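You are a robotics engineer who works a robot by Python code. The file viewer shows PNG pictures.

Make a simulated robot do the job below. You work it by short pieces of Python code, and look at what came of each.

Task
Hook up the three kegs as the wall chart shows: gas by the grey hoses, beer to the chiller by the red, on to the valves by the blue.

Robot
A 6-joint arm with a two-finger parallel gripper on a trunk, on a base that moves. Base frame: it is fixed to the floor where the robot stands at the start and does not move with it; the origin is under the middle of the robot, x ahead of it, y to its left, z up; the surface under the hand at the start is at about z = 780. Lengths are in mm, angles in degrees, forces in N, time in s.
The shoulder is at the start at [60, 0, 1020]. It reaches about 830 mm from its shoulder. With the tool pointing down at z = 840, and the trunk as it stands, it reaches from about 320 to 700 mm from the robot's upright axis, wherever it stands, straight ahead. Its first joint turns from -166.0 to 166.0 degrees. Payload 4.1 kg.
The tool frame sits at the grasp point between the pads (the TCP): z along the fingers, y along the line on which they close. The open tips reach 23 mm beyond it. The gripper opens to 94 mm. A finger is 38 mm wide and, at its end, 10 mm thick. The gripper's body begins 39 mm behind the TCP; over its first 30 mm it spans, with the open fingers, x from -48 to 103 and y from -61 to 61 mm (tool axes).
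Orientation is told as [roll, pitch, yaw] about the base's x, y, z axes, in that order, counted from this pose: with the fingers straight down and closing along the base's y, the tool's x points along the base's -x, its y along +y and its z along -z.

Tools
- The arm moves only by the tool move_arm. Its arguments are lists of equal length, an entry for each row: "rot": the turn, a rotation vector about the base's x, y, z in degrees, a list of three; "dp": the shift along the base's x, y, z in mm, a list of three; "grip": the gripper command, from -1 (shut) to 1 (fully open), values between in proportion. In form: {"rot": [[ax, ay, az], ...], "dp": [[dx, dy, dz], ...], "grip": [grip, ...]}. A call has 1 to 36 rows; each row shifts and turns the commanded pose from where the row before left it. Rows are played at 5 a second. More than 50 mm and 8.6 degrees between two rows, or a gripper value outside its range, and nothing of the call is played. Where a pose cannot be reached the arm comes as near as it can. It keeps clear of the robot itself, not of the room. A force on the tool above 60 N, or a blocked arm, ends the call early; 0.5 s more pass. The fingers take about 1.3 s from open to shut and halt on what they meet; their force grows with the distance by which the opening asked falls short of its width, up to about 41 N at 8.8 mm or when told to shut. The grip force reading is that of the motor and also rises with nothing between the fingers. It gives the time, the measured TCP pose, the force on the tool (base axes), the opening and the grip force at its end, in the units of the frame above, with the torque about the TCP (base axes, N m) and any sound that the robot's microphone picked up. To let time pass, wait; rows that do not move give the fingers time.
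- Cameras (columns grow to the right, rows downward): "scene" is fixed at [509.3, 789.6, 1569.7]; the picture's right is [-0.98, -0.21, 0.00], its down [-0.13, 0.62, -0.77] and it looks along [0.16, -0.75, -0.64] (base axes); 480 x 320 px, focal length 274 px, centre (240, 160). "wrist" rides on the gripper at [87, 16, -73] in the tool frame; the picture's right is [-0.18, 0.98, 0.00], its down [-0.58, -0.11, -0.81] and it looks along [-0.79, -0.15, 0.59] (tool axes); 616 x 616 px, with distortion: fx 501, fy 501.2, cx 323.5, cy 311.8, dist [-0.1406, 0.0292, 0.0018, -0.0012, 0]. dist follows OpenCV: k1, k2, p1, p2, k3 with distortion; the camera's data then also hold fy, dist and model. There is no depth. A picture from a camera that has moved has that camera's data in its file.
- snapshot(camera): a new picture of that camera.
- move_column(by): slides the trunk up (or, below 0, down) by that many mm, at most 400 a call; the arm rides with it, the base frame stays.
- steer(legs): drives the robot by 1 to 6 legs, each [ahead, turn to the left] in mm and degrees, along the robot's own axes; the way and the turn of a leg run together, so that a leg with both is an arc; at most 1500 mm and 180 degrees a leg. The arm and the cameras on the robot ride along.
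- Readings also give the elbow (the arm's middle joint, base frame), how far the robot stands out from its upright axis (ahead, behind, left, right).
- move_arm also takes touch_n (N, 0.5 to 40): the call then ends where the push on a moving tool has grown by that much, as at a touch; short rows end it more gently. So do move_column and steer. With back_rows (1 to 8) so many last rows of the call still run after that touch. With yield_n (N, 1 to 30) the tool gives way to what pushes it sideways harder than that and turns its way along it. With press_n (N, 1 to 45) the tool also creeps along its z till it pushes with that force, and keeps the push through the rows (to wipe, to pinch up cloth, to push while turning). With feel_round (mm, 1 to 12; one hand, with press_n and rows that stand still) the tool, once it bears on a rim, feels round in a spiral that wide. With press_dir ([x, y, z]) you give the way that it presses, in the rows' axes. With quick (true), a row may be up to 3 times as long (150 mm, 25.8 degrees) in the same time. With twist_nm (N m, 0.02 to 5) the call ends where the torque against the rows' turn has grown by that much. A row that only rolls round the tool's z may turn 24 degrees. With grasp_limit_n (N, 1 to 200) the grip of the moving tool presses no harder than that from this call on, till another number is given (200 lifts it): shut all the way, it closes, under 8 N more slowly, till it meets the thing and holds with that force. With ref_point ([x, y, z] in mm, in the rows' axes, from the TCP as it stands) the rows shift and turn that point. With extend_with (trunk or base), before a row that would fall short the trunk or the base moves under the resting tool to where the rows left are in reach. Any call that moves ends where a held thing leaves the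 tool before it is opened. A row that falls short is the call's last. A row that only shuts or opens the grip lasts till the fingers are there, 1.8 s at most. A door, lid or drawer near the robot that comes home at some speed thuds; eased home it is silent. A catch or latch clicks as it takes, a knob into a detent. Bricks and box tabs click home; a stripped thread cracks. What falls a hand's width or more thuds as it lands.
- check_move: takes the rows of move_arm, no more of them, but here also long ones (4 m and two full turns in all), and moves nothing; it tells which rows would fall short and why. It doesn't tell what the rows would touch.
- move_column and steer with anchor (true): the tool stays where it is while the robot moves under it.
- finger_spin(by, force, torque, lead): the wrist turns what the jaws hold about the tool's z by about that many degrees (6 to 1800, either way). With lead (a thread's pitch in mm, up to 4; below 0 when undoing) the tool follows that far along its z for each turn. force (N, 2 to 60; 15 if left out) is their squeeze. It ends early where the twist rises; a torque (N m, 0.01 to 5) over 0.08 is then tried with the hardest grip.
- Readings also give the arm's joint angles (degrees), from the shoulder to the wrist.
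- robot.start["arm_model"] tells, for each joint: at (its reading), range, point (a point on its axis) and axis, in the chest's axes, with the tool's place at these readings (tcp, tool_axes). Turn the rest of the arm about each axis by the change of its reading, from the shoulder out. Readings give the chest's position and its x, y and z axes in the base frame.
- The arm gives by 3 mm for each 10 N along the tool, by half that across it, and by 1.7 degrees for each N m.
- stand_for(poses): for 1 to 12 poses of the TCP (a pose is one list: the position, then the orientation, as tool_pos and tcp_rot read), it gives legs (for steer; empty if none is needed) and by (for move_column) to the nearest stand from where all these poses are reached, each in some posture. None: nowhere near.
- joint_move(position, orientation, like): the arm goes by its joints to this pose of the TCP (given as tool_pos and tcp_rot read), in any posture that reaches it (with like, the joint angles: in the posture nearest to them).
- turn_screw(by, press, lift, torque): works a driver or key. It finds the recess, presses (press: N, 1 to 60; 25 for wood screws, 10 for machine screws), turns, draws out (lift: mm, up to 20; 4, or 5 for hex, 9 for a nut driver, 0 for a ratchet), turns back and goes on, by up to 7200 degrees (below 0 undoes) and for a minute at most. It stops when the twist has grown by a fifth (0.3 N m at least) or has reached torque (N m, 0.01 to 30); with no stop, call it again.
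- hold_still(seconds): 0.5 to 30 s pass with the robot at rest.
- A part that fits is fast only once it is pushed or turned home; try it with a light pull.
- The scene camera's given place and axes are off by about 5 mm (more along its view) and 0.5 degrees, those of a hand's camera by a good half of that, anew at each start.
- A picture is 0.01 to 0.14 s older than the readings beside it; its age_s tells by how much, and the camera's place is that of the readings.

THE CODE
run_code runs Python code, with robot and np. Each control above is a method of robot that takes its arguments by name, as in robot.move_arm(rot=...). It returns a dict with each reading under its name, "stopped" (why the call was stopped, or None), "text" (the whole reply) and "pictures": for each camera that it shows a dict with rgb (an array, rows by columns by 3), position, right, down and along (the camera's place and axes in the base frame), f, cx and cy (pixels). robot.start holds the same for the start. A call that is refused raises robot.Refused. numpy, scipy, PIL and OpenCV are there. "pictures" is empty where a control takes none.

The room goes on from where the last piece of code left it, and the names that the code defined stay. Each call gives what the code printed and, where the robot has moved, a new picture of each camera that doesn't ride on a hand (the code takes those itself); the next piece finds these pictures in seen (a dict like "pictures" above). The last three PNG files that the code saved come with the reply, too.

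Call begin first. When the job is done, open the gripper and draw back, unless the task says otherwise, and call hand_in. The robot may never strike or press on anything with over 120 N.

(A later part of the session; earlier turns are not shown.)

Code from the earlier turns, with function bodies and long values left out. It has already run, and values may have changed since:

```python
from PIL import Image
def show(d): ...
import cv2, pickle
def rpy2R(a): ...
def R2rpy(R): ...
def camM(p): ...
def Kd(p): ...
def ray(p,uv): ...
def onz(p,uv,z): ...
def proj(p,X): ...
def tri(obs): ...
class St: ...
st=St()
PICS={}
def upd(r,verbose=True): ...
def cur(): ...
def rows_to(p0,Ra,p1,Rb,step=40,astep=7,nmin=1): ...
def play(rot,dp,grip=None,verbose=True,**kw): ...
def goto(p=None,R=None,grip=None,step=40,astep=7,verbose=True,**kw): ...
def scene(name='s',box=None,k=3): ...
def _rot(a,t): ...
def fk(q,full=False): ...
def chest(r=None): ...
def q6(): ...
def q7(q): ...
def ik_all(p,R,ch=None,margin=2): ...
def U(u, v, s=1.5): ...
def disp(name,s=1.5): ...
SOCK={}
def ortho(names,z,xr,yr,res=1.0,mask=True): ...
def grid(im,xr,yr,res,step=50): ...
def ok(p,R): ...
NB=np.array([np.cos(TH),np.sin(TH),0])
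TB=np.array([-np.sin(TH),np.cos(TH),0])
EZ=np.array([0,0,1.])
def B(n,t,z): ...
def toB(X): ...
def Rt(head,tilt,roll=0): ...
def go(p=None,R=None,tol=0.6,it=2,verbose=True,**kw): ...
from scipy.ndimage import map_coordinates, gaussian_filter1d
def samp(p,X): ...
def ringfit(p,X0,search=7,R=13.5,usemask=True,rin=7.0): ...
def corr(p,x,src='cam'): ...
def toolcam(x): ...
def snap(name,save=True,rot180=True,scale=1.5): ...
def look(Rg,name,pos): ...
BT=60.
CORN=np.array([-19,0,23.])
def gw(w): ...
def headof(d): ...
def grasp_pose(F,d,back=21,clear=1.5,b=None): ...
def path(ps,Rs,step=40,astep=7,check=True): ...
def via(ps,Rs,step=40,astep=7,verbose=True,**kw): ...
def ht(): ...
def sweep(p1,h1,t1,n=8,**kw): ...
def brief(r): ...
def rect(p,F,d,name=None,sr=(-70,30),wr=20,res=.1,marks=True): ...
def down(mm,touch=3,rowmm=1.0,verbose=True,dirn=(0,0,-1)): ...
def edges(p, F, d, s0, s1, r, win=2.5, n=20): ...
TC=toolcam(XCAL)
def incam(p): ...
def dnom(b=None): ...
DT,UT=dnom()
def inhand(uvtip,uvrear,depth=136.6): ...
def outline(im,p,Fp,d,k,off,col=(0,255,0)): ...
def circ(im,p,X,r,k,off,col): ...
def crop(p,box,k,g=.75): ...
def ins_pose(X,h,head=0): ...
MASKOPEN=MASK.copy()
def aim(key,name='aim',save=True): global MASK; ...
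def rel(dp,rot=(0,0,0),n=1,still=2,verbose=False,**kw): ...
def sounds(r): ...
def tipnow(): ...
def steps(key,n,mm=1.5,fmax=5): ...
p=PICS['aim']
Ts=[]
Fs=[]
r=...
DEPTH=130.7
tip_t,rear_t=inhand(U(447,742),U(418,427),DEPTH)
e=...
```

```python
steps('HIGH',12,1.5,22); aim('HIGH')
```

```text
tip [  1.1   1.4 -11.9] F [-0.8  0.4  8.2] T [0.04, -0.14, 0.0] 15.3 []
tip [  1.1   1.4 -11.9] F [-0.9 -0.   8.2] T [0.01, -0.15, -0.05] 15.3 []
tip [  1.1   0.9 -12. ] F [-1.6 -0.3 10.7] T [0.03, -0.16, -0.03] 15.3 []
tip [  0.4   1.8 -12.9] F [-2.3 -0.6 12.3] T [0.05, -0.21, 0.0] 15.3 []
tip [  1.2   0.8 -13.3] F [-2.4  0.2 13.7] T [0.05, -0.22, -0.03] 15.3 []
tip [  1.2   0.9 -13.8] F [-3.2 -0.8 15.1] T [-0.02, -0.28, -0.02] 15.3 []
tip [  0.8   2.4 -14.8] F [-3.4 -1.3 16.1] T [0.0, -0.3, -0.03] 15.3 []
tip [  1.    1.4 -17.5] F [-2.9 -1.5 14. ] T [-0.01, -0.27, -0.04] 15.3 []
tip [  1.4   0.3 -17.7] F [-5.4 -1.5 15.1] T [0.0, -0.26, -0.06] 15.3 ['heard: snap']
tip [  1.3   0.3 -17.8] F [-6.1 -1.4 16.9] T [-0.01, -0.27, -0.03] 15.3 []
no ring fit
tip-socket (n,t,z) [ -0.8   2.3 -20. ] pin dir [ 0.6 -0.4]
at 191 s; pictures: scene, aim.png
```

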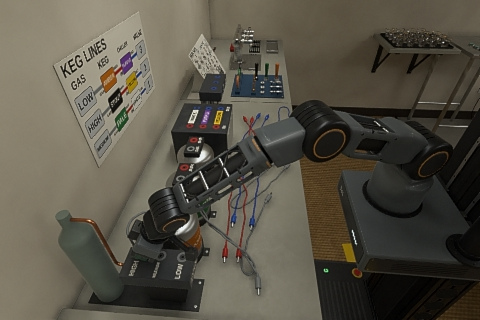

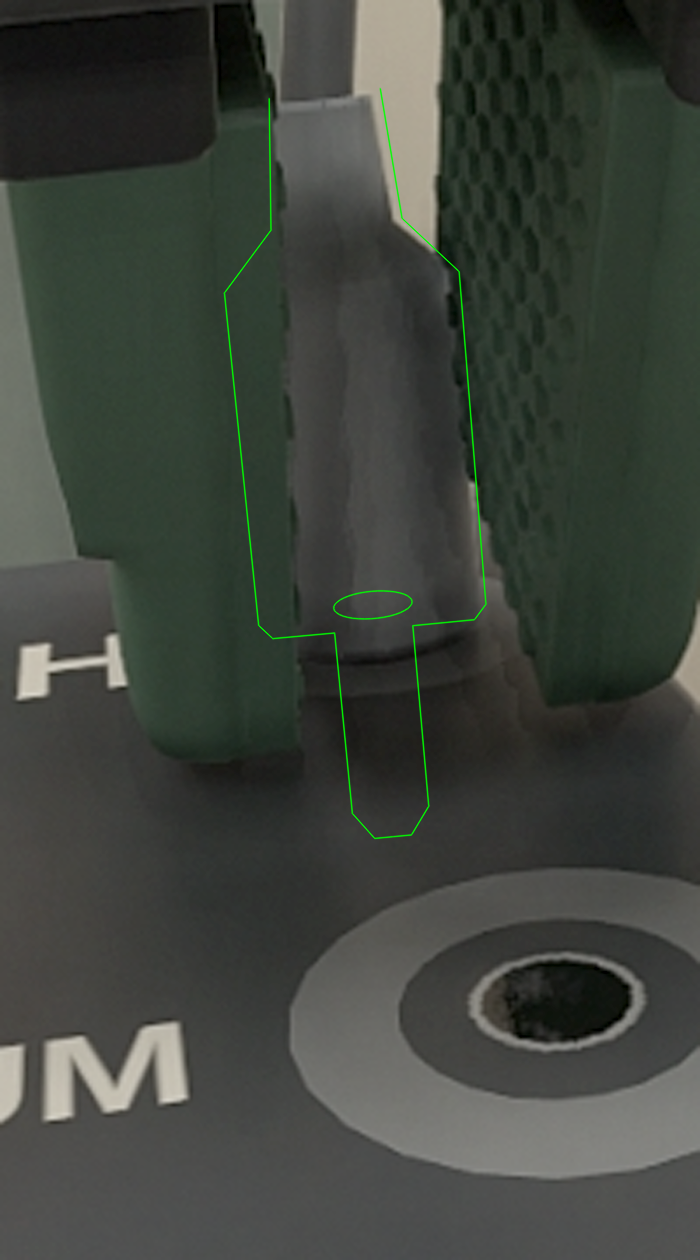

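```python
def pulltest(key,lim=-3.5):
    z0=tipnow()[2]; r=st.last
    for i in range(14):
        fz=r.get('mean force',r['wrist_force'])[2]
        r=rel([0,0,max(1.5,.4*fz)],still=3); f=np.array(r['mean force'])
        print('tip',toB(tipnow()-SOCK[key]),'F',toB(f),sounds(r))
        if f[2]<lim or tipnow()[2]-z0>4: break
    return f[2]<lim
held=pulltest('HIGH'); print(held)
aim('HIGH')
```

```text
tip [  1.    0.3 -17.8] F [-2.3  0.1  7.8] []
tip [  0.7   0.1 -17.9] F [-2.9 -0.3  3.3] []
tip [  0.6   0.2 -17.9] F [-0.3  0.3  1.9] []
tip [  0.5   0.1 -17.8] F [-2.6 -0.7  0.7] []
tip [  0.6   0.3 -17.8] F [-2.8 -0.4 -3.3] []
tip [  0.7   0.1 -17.8] F [-3.3  0.3 -6.5] []
True
no ring fit
tip-socket (n,t,z) [ -1.    0.8 -17.7] pin dir [-0.8 -0.5]
at 196 s; pictures: scene, aim.png
```

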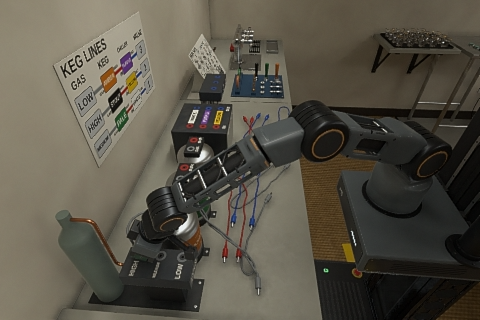

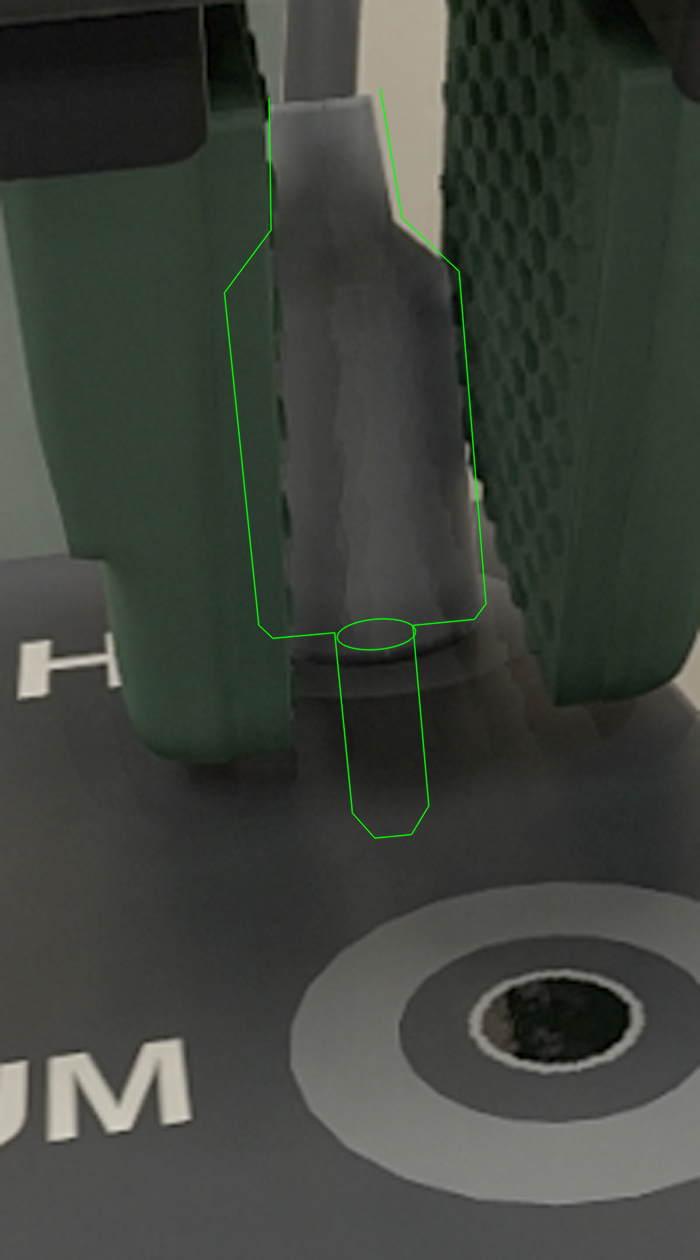

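```python
def release(w=36,back=45,up=25):
    f=np.array(st.last.get('mean force',st.last['wrist_force']))
    rel(np.r_[f[:2]*.3,min(0,f[2]*.3)]); rel([0,0,0],grip=gw(w),still=3)
    h,t=ht(); fw=np.cos(np.radians(h))*NB+np.sin(np.radians(h))*TB
    r=rel(-fw*back+EZ*up,n=6,verbose=True)
release()
snap('a2')
sweep(B(700,330,1120),0,0,step=20,grip=1)
sweep(B(620,250,1130),15,-5,step=20)
snap('a3'); scene('s',(100,80,380,320),4)
```

```text
t 200.8 pos [779.5, 469.7, 1006.8] ht [-0.3 29.7] F [-0.16, -0.49, 0.28] T [-0.01, 0.01, 0.05] w 36.4 gf 0.0 q [-23, 50, 74, -23, 30, 40]  
B [ 697.7  331.  1122.3] t 204.5 pos [646.3, 422.6, 1122.3] ht [0.3 0.2] F [-0.49, -0.33, 0.17] T [-0.03, 0.0, 0.02] w 94.2 gf 0.0 q [-22, 29, 85, 0, 65, 21]  
B [ 621.4  249.5 1128.6] t 206.6 pos [581.8, 331.5, 1128.6] ht [14.8 -4.9] F [-0.12, -0.49, -0.23] T [-0.01, -0.01, -0.01] w 94.2 gf 0.1 q [-15, 14, 106, 0, 65, 0]
at 207 s; pictures: scene, a2.png, a3.png, s.png
```

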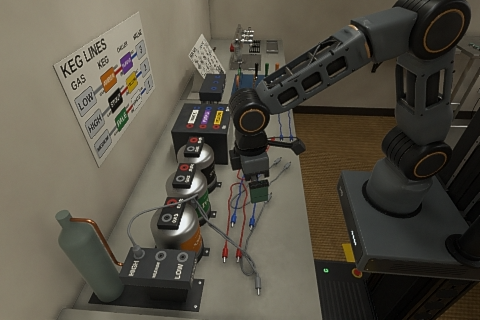

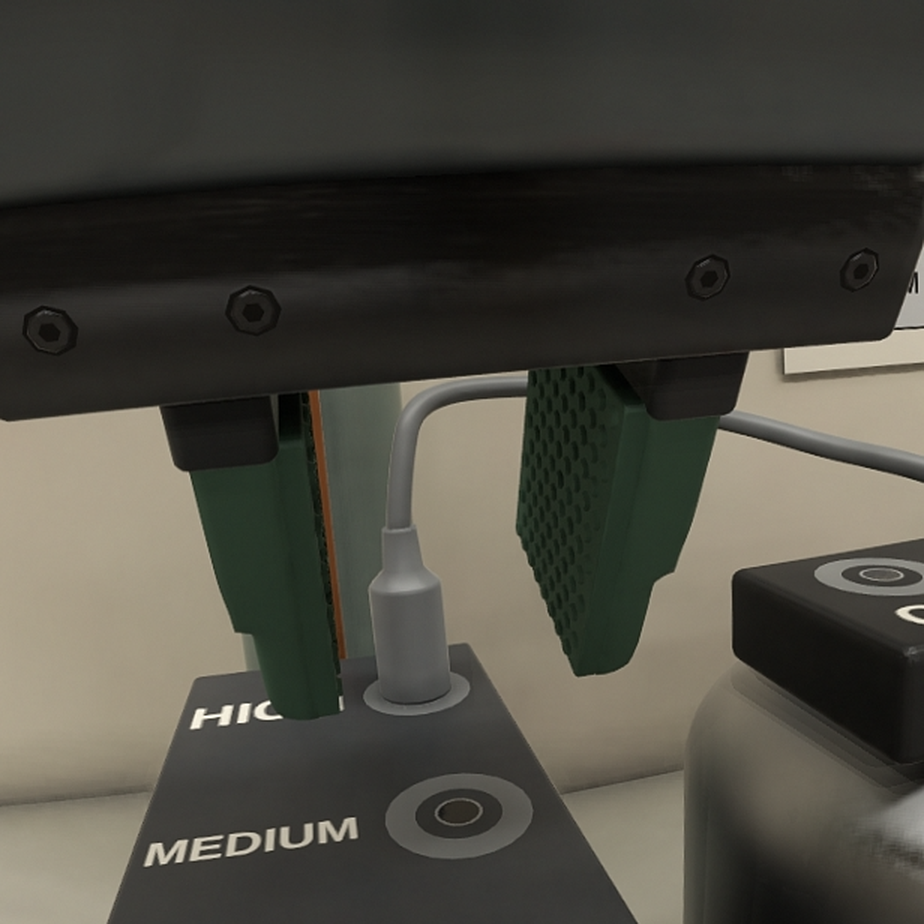

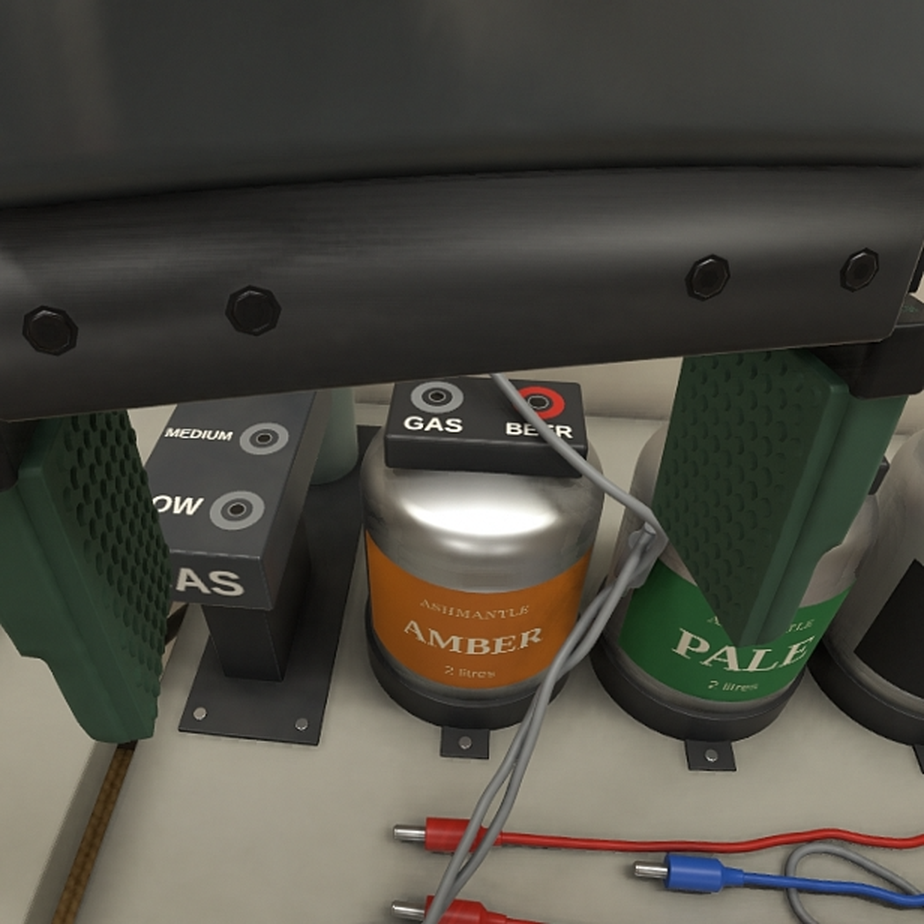

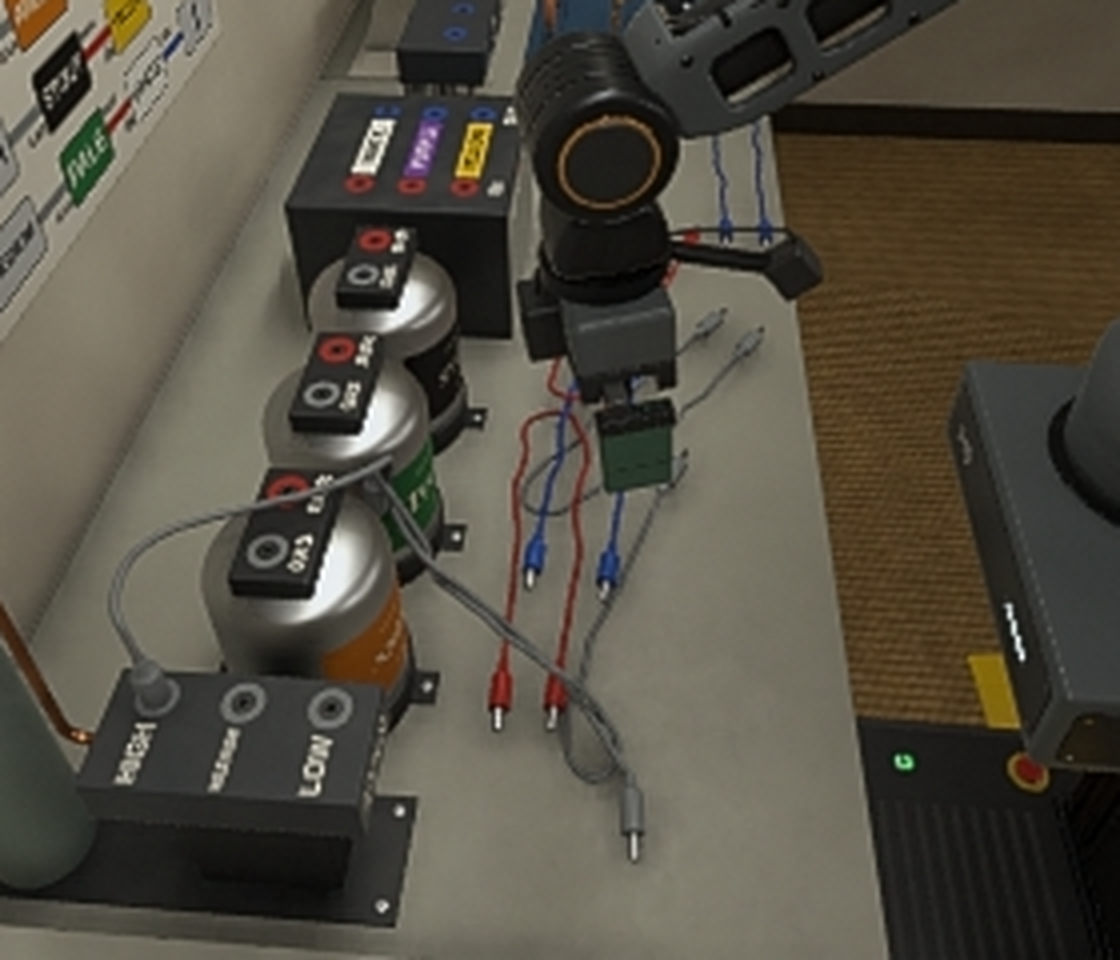

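```python
sweep(B(560,220,1080),10,-25,step=30); snap('b1')
sweep(B(560,60,1080),10,-25,step=30); snap('b2')
sweep(B(640,300,1080),-55,-5,step=30); snap('b3')
```

```text
B [ 558.8  219.6 1081.9] t 208.7 pos [523.8, 293.4, 1081.9] ht [ 10.  -25.6] F [-0.02, -0.41, 0.13] T [-0.02, -0.02, -0.01] w 94.2 gf 0.0 q [-13, 19, 112, 1, 75, 2]  
B [ 561.7   59.4 1078.8] t 210.9 pos [548.4, 135.1, 1078.8] ht [  9.9 -25. ] F [0.17, -0.33, -0.1] T [0.01, -0.02, 0.0] w 94.2 gf 0.1 q [10, 19, 112, -9, 73, -16]  
B [ 639.2  303.2 1080.5] t 214.6 pos [592.1, 387.1, 1080.5] ht [-55.2  -4.4] F [0.28, -0.13, 0.16] T [0.03, -0.03, -0.01] w 94.2 gf 0.1 q [-20, 22, 104, 5, 55, 71]
at 215 s; pictures: scene, b1.png, b2.png, b3.png
```

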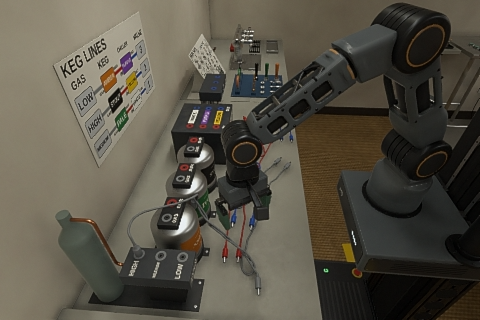

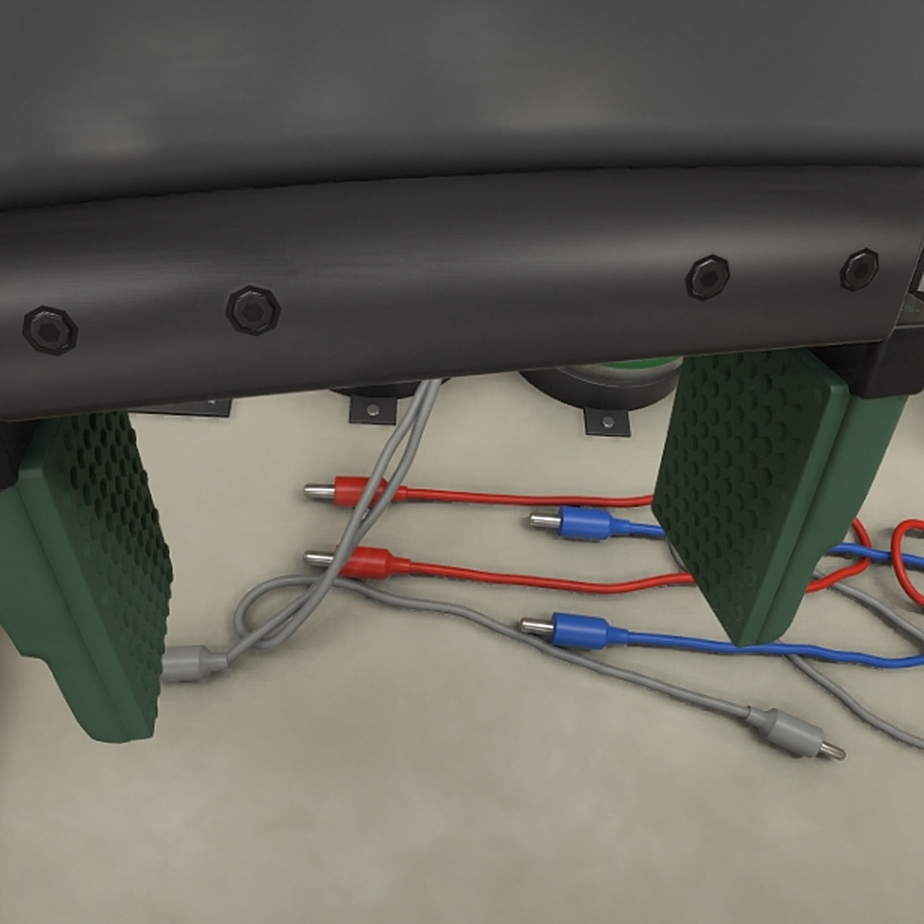

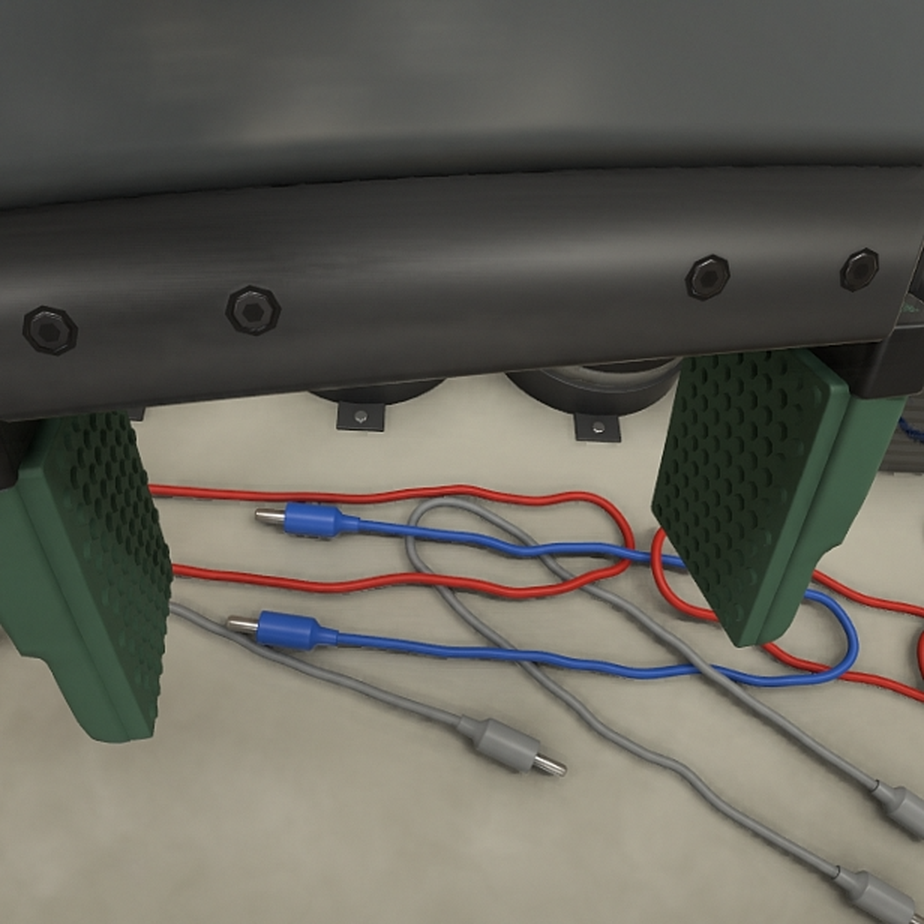

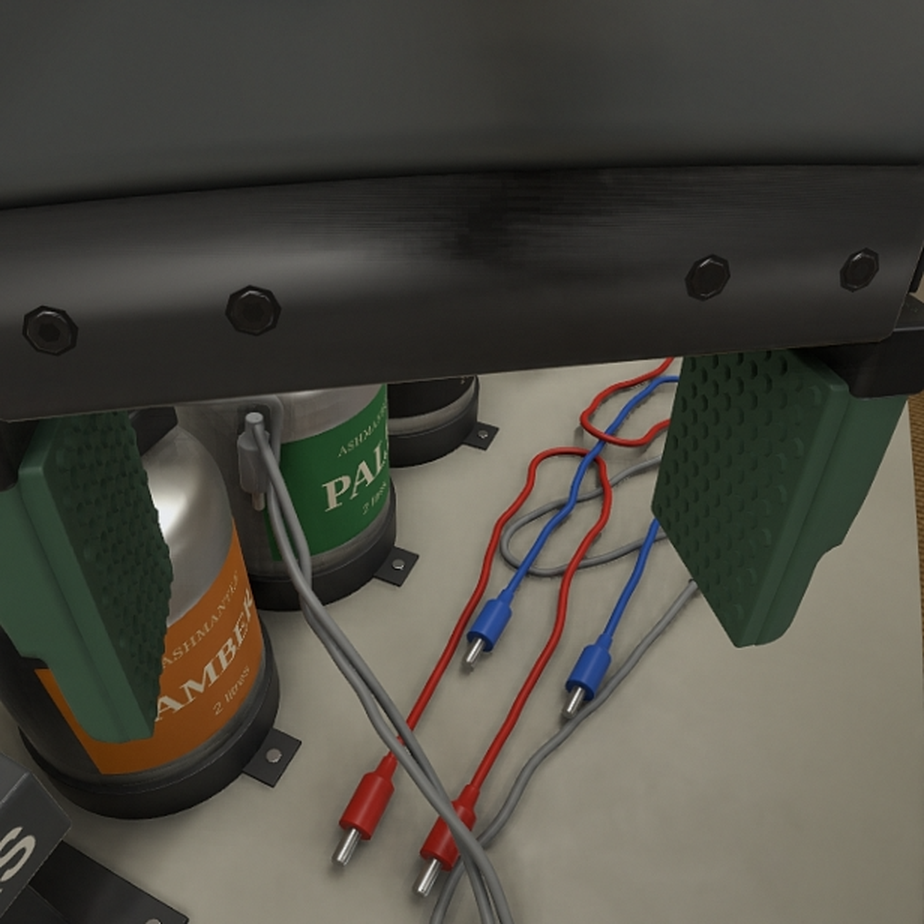

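```python
p=PICS['a2']; MASK=np.zeros_like(MASKOPEN); RR=13.27
def rangefix(p,f): return p['position']+(f['X']-p['position'])*RR/f['R']
fm=ringfit(p,SOCK['MED']); f=ringfit(p,SOCK['HIGH']); MASK=MASKOPEN; print(f,fm)
Xm=rangefix(p,fm); Xh=Xm+(SOCK['HIGH']-SOCK['MED']); print(toB(Xm),toB(Xh))
s_,o,e=edges(p,Xh,-EZ,-24,-6,9); print(np.median(o[1]-o[0]),o.mean(0))
rect(p,Xh,-EZ,'r1',sr=(-60,10),res=.07)
```

```text
{'X': array([839.1, 478.8, 948.9]), 'uv': array([337.7, 155. ]), 'R': np.float64(13.209287237447139), 'score': 0.5314900279045105, 'n': 54} {'X': array([786. , 471.7, 948.7]), 'uv': array([309.6,  73.9]), 'R': np.float64(13.238806549148684), 'score': 0.7597936391830444, 'n': 72}
[843.  360.6 948.5] [897.5 360.5 948.7]
17.624999999999986 [-0.6 -0.6 -0.6 -0.6 -0.6 -0.5 -0.5 -0.5 -0.5 -0.5 -0.5 -0.5 -0.5 -0.5 -0.2 -0.2 -0.2 -0.2 -0.2 -0.1]
at 215 s; pictures: r1.png
```

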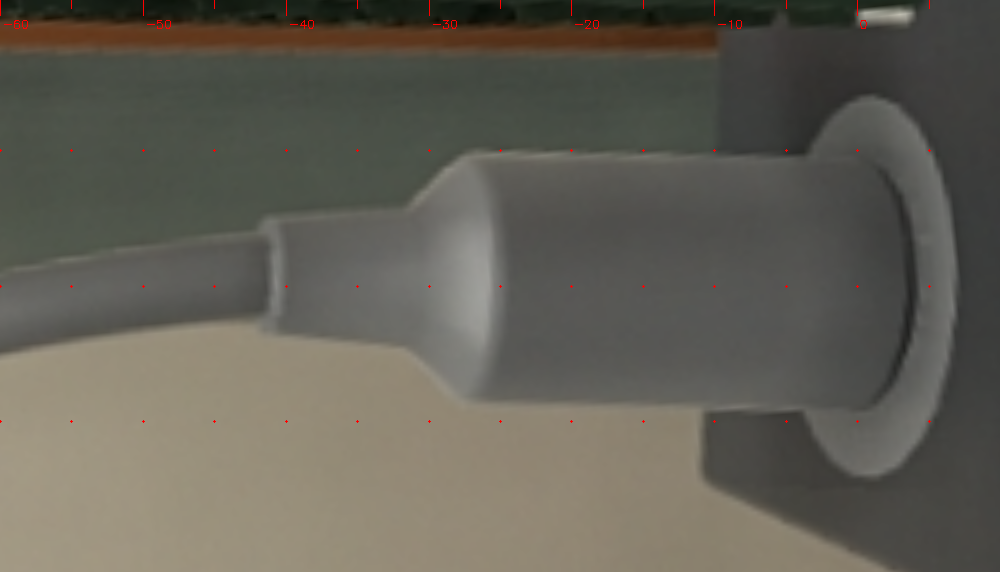

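```python
from scipy.optimize import minimize
ZA=788.0
def profile(rp=3.1): return [(18,0),(18,rp-1.6),(15.6,rp),(2.5,rp),None,(0,7.8),(-1.2,8.8),(-27.7,8.8),(-32,5),(-42,4.0)]
PROF=[x for x in profile() if x]; PROF.insert(4,(0,3.1))
def opts(rp):
    pr=profile(rp); pts=[];nr=[]
    for a,b in zip(pr[:-1],pr[1:]):
        if a is None or b is None: continue
        a=np.array(a,float);b=np.array(b,float);L=np.linalg.norm(b-a);n=max(2,int(L/.8)); t=(b-a)/L
        for x in (np.arange(n)+.5)/n:
            for sg in (-1,1): pts.append((a+(b-a)*x)*[1,sg]); nr.append(np.array([t[1],-t[0]])*[1,sg])
    return np.array(pts),np.array(nr)
def fitplug(p,F,d,rp=3.1,rs=6,rw=5,ra=9,name=None,keep=None):
    d=np.array(d,float)/np.linalg.norm(d); v=F-p['position']; e=np.cross(d,v); e/=np.linalg.norm(e); res=.2
    s=np.arange(-60,35,res); w=np.arange(-25,25,res); im,_=samp(p,F+s[None,:,None]*d+w[:,None,None]*e)
    L=np.log(im+12); L=np.dstack([L.mean(2),2*(L[...,0]-L[...,1]),2*(L[...,2]-L[...,1])]).astype('f4')
    pts,nr=opts(rp)
    if keep is not None: k=keep(pts); pts=pts[k]; nr=nr[k]
    def mk(sig):
        G=cv2.GaussianBlur(L,(0,0),sig); return np.gradient(G,axis=1),np.gradient(G,axis=0)
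    def score(x,g,order=1):
        c,sn=np.cos(np.radians(x[2])),np.sin(np.radians(x[2])); M=np.array([[c,-sn],[sn,c]])
        q=(pts+[12,0])@M.T-[12,0]+x[:2]; n=nr@M.T; i=np.clip(((q[:,1]+25)/res).round().astype(int),0,len(w)-1); j=np.clip(((q[:,0]+60)/res).round().astype(int),0,len(s)-1)
        if order==0: gx=g[0][i,j]; gy=g[1][i,j]
        else:
            co=[(q[:,1]+25)/res,(q[:,0]+60)/res]; gx=np.stack([map_coordinates(g[0][...,k],co,order=1) for k in range(3)],1); gy=np.stack([map_coordinates(g[1][...,k],co,order=1) for k in range(3)],1)
        return np.mean(np.sqrt(np.linalg.norm(gx*n[:,:1]+gy*n[:,1:],axis=1)))
    g=mk(2.5); cand=[(score(np.array([a,b,c]),g,0),a,b,c) for a in np.arange(-rs,rs+.1,1.) for b in np.arange(-rw,rw+.1,.5) for c in np.arange(-ra,ra+.1,1.5)]
    x=np.array(max(cand)[1:]); g=mk(1.3)
    o=minimize(lambda x:-score(x,g),x,method='Nelder-Mead',options=dict(initial_simplex=x+np.r_[[[0,0,0]],np.diag([.6,.3,.8])],xatol=.02,fatol=1e-6)); x=o.x
    c,sn=np.cos(np.radians(x[2])),np.sin(np.radians(x[2])); d2=c*d+sn*e; F2=F+(x[0]-12)*d+x[1]*e+12*d2
    if name:
        out=rect(p,F2,d2,sr=(-60,30),wr=22,marks=False); out=(255*(out/255.)**.8).astype(np.uint8)
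        for a in opts(rp)[0]: cv2.circle(out,(int(round((a[0]+60)/.1)),int(round((a[1]+22)/.1))),1,(0,255,0),-1)
        Image.fromarray(out).save(name+'.png')
    return F2,d2,-o.fun,x
def flat(p,F,d,z=None):
    z=ZA if z is None else z
    a=onz(p,proj(p,F),z); b=onz(p,proj(p,F-30*d),z); return a,(a-b)/np.linalg.norm(a-b)
def click(nm,tip,rear,z=None):
    z=ZA if z is None else z
    a=onz(PICS[nm],U(*tip),z); b=onz(PICS[nm],U(*rear),z); d=(a-b)/np.linalg.norm(a-b); F=(a+b)/2+12*d
    print('plug F',toB(F),'head',round(headof(d),1),'len',round(np.linalg.norm(a-b),1)); return F,d
def ghead(d): h=headof(d); return h-180 if h>0 else h+180
def hover(F,d,rp=3.1,h=60,w=42,high=None):
    pg,Rg=grasp_pose(F,d); p0,_=cur()
    sweep(pg+[0,0,high or max(h,min(160,p0[2]-pg[2]))],ghead(d),-BT,grip=gw(w),verbose=False)
    via([pg+[0,0,h]],[Rg],step=25)
    p=snap('hv'); F2,d2,sc,x=fitplug(p,F,d,rp,name='fit'); F2,d2=flat(p,F2,d2); print('fit',x,round(sc,3),toB(F2),round(headof(d2),1))
    st.F,st.dw,st.rp=F2,d2,rp
F,d=click('b2',(566,771),(465,723))
hover(F,d)
```

```text
plug F [559.4 -14.5 788. ] head -114.7 len 56.7
B [572.2  12.5 869.3] t 221.5 pos [565.2, 90.0, 869.3] ht [ 65.  -60.3] F [-0.16, 0.06, -0.2] T [0.02, 0.01, -0.02] w 41.6 gf 0.0 q [-2, 60, 105, -58, 68, -14]  
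fit [-1.2 -1.5  0.4] 0.234 [558.7 -12.8 788. ] -114.3
at 221 s; pictures: scene, hv.png, fit.png
```

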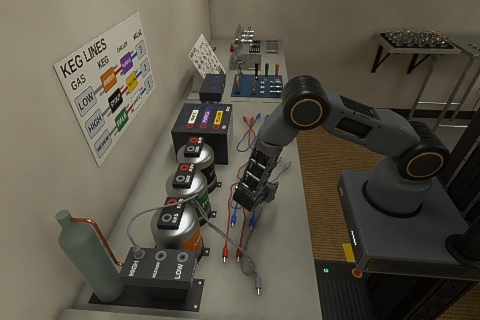

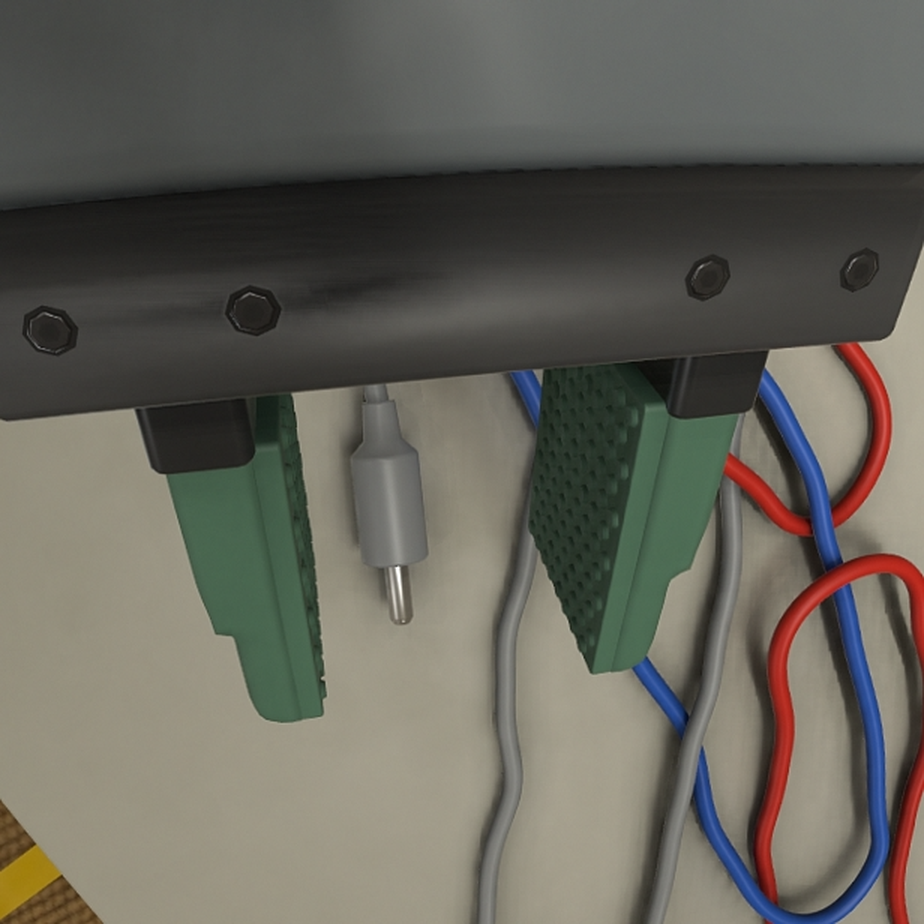

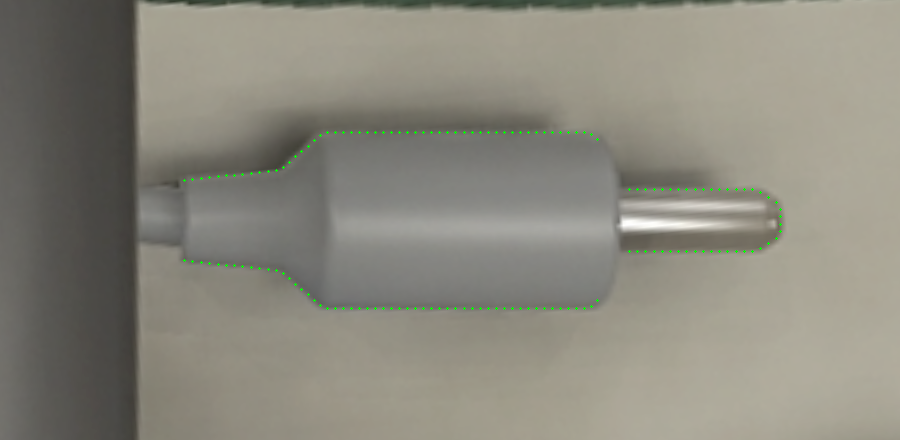

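```python
def fith(p=None,name='fit'):
    # plug in the closed hand: fit only the visible outline
    p=p or snap('ih',save=False); q=incam(p)
    F0=TC['position']+0; F0=st.tip-18*st.d
    e=np.cross(st.d,F0-TC['position']); sg=-np.sign(e[1])   # side of the far finger
    keep=lambda a:(a[:,0]>2)|((a[:,1]*sg>0)&((a[:,0]>-10)|(a[:,0]<-29)))
    F2,d2,sc,x=fitplug(q,F0,st.d,st.rp,rs=4,rw=2,ra=4.5,name=name,keep=keep)
    tp,rr=inhand(proj(TC,F2+18*d2),proj(TC,F2-42*d2),st.depth); st.tip=tp; st.d=(tp-rr)/np.linalg.norm(tp-rr)
    print('in hand',x,round(sc,3),'tip',st.tip,'along',round((st.tip-CORN)@DT,1),'side angle',round(np.degrees(st.d[1]),1))
def grab(w=32,back=21,lift=60):
    pg,Rg=grasp_pose(st.F,st.dw,back)
    via([pg+[0,0,22]],[Rg],step=15,grip=gw(w),verbose=False)
    p=snap('hv',save=False); F2,d2,sc,x=fitplug(p,st.F,st.dw,st.rp,rs=3,rw=3,ra=3); F2,d2=flat(p,F2,d2); print('fit',x,round(sc,3)); st.F,st.dw=F2,d2
    pg,Rg=grasp_pose(st.F,st.dw,back)
    via([pg+[0,0,5]],[Rg],step=6,verbose=False,touch_n=6)
    r=down(14,verbose=False) if not st.last['stopped'] else st.last
    p,R=cur(); print('corner z',round((p+R@CORN)[2],1),'F',r['wrist_force'])
    if not 777<(p+R@CORN)[2]<782.5: snap('hv'); raise RuntimeError('touch at odd height')
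    snap('pre',save=False)
    rel([0,0,1.0],grip=gw(23)); r=rel([0,0,0],grip=-1,still=3); print('width',r['gripper_width'],r['mean force'])
    r=rel([0,0,lift],n=max(3,int(lift/10)),verbose=True)
    st.depth=DEPTH; st.d=DT.copy(); st.tip=CORN+(back+18.5)*DT+9.5*UT; fith()
DEPTH=130.7
grab(); disp('ih')
```

```text
fit [ 0.1 -0.6  0.1] 0.246
t 226.3 pos [564.2, 93.8, 808.4] ht [ 66.1 -60.2] F [0.8, -0.9, 0.3] T [-0.03, -0.04, -0.01] w 31.4 gf 0.1 q [-2, 71, 98, -60, 65, -11] STOP: stopped in row 9: the force on the tool changed by as much as was asked; the commanded pose now lies on the row's line, as far along as the tool got
   >> stopped in row 9: the force on the tool changed by as much as was asked; the commanded pose now lies on the row's line, as far along as the tool got
corner z 780.5 F [0.8, -0.9, 0.3]
width 16.4 [-0.03, 0.12, 0.07]
t 230.2 pos [564.9, 95.1, 869.7] ht [ 66.1 -60.2] F [0.28, 0.17, 0.2] T [0.0, 0.02, -0.02] w 16.4 gf 40.9 q [-2, 60, 105, -58, 67, -14]  
in hand [-1.5 -1.4 -0.2] 0.36 tip [ 8.6  1.6 50.3] along 37.5 side angle 0.2
at 230 s; pictures: scene, fit.png, ih.png
```

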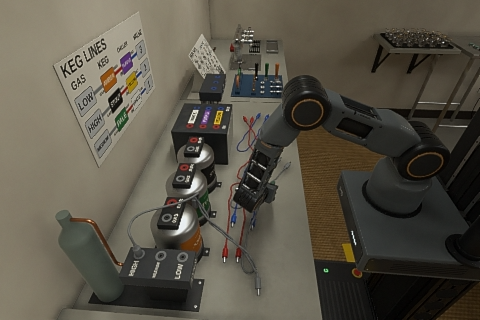

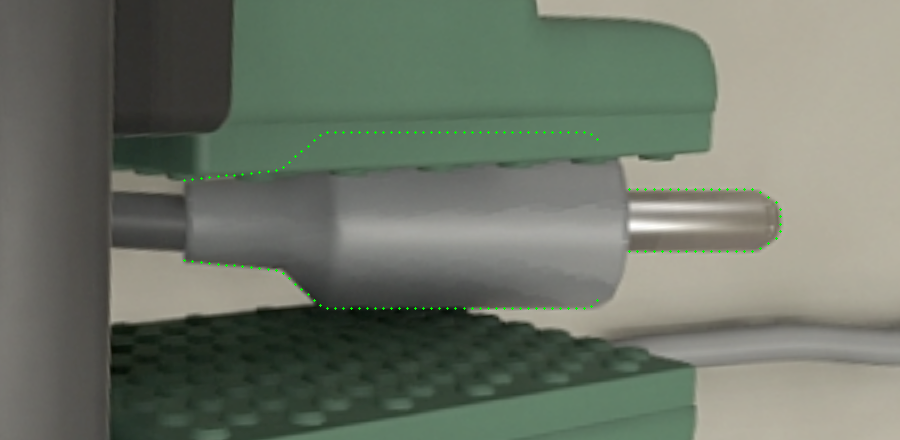

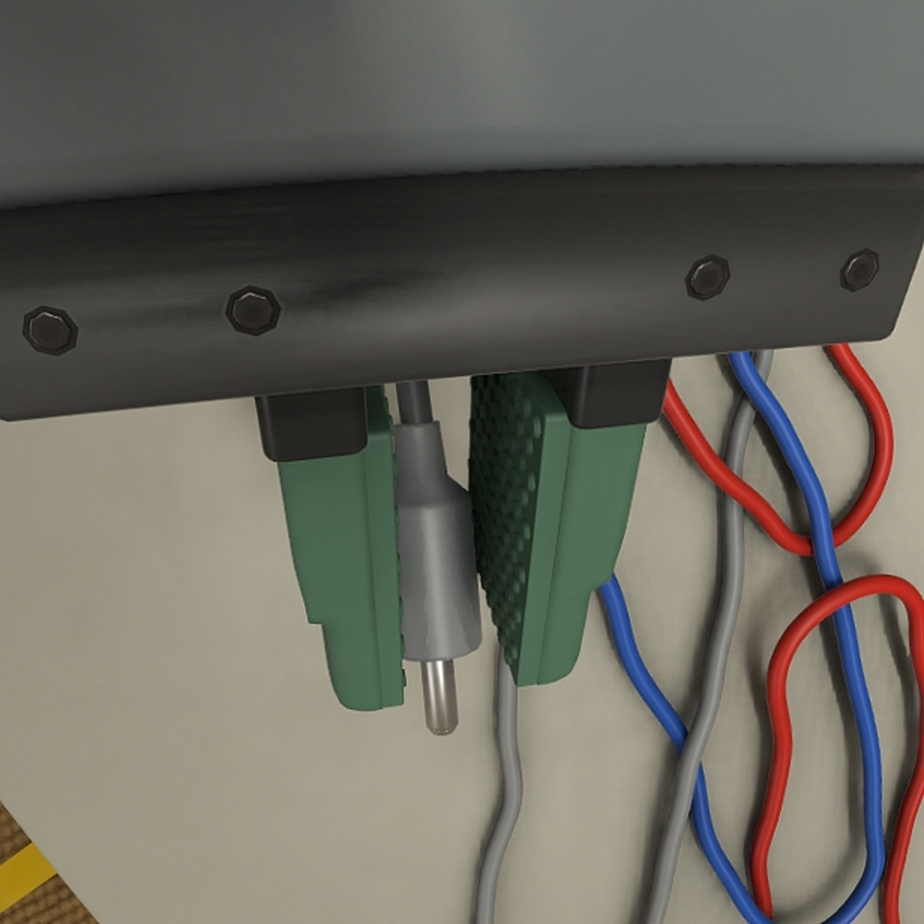

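```python
def scn(box=(100,80,380,320),k=3):
    p=robot.snapshot(camera='scene')['pictures']['scene']; PICS['s']=p
    im=Image.fromarray(p['rgb']).crop(box); return im.resize((im.width*k,im.height*k),Image.LANCZOS)
def strip(ims,name='strip'): Image.fromarray(np.hstack([np.array(i) for i in ims])).save(name+'.png')
ims=[]
sweep(B(490,-70,880),75,-60,step=10,astep=3,touch_n=4); ims.append(scn((140,130,320,320)))
sweep(B(480,-170,880),80,-60,step=10,astep=3,touch_n=4); ims.append(scn((140,130,320,320)))
strip(ims)
```

```text
B [487.4 -71.3 877.4] t 235.6 pos [492.6, -4.5, 877.4] ht [ 74.8 -60. ] F [-0.5, 0.01, -0.46] T [0.01, -0.02, -0.02] w 16.4 gf 41.3 q [12, 54, 126, -88, 60, 0]  
B [ 480.4 -171.1  880.7] t 240.2 pos [499.2, -104.3, 880.7] ht [ 79.8 -59.7] F [-0.18, 0.04, -0.1] T [0.04, 0.0, -0.01] w 16.4 gf 40.8 q [30, 54, 123, -109, 59, -3]
at 240 s; pictures: scene, strip.png
```

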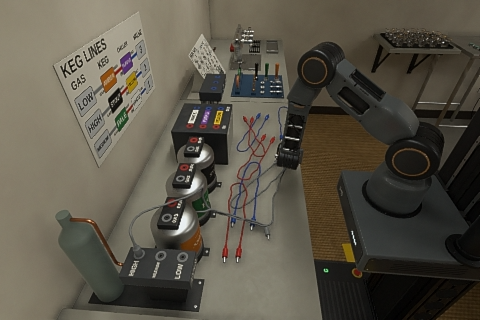

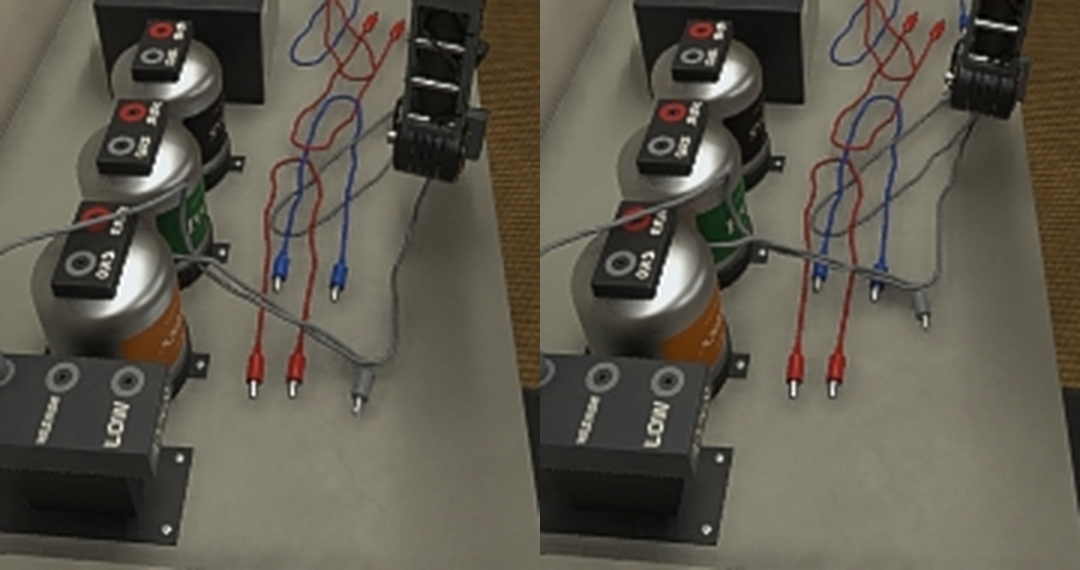

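```python
ims=[]
for t in (-260,-350):
    r=sweep(B(480,t,880),85,-60,step=10,astep=3,touch_n=4); ims.append(scn((140,130,320,280),4))
    if r['stopped']: break
strip(ims)
```

```text
B [ 478.  -258.9  881.7] t 244.3 pos [508.7, -191.6, 881.7] ht [ 84.9 -60.3] F [0.49, -0.1, -0.75] T [0.0, 0.04, -0.03] w 16.4 gf 40.8 q [43, 56, 115, -124, 55, -9]  
B [ 480.9 -349.2  879.4] t 248.6 pos [523.8, -280.7, 879.4] ht [ 85.4 -59.7] F [0.18, 0.39, -0.72] T [-0.02, -0.03, -0.01] w 16.4 gf 40.8 q [52, 60, 101, -127, 47, -18]
at 249 s; pictures: scene, strip.png
```

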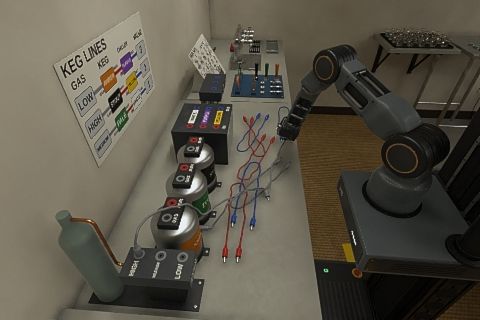

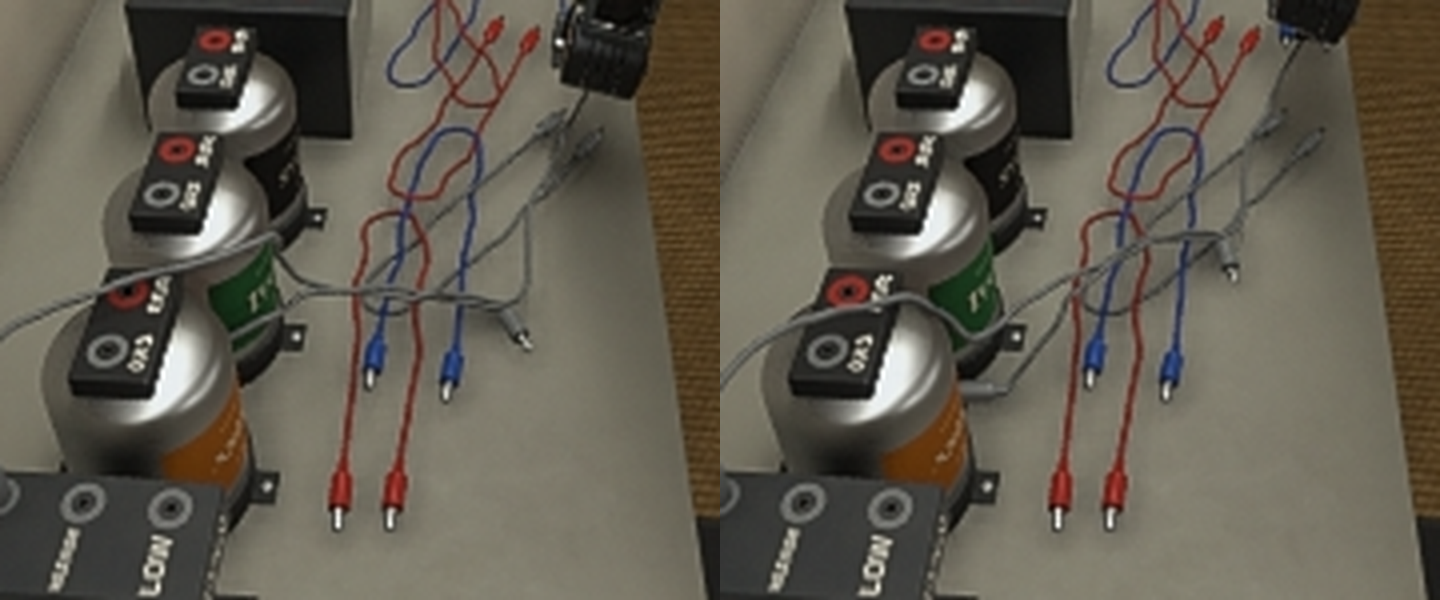

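```python
ims=[]
for t,z in ((-440,900),(-530,930)):
    r=sweep(B(470,t,z),85,-60,step=10,astep=3,touch_n=4); ims.append(scn((140,110,320,260),4))
    if r['stopped']: break
strip(ims)
```

```text
B [ 472.4 -440.4  902.5] t 253.3 pos [527.8, -372.2, 902.5] ht [ 85.  -60.2] F [0.27, 0.62, -0.02] T [-0.02, 0.02, -0.01] w 16.4 gf 40.9 q [58, 64, 84, -123, 37, -31]  
B [ 468.2 -529.8  926.8] t 258.0 pos [535.8, -461.4, 926.8] ht [ 85.  -60.2] F [0.47, -0.14, 0.14] T [0.0, 0.01, -0.02] w 16.4 gf 40.6 q [63, 72, 60, -106, 28, -56]
at 258 s; pictures: scene, strip.png
```

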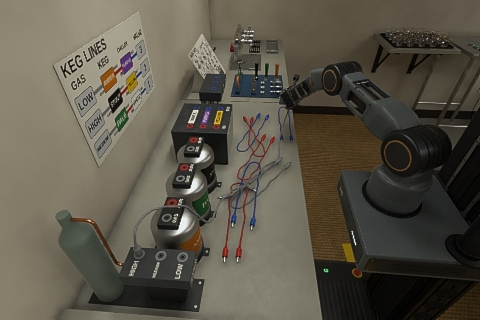

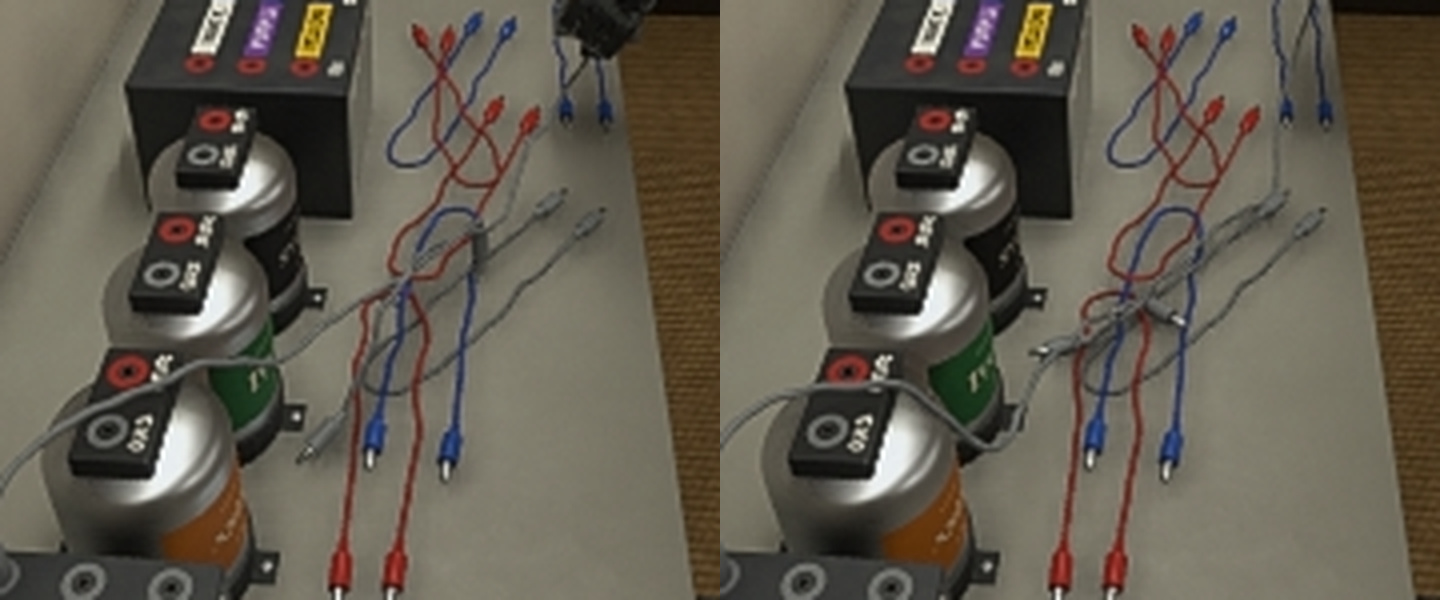

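```python
ims=[scn((190,140,300,240),7)]
r=sweep(B(450,-510,1100),85,-60,step=10,astep=3,touch_n=4); ims.append(scn((190,140,300,240),7))
strip(ims)
```

```text
B [ 448.8 -511.1 1100.8] t 265.6 pos [514.0, -445.5, 1100.8] ht [ 85.1 -59.7] F [0.16, 0.34, -0.09] T [-0.01, -0.01, 0.0] w 16.4 gf 41.1 q [64, 47, 75, -86, 26, -79]
at 266 s; pictures: scene, strip.png
```

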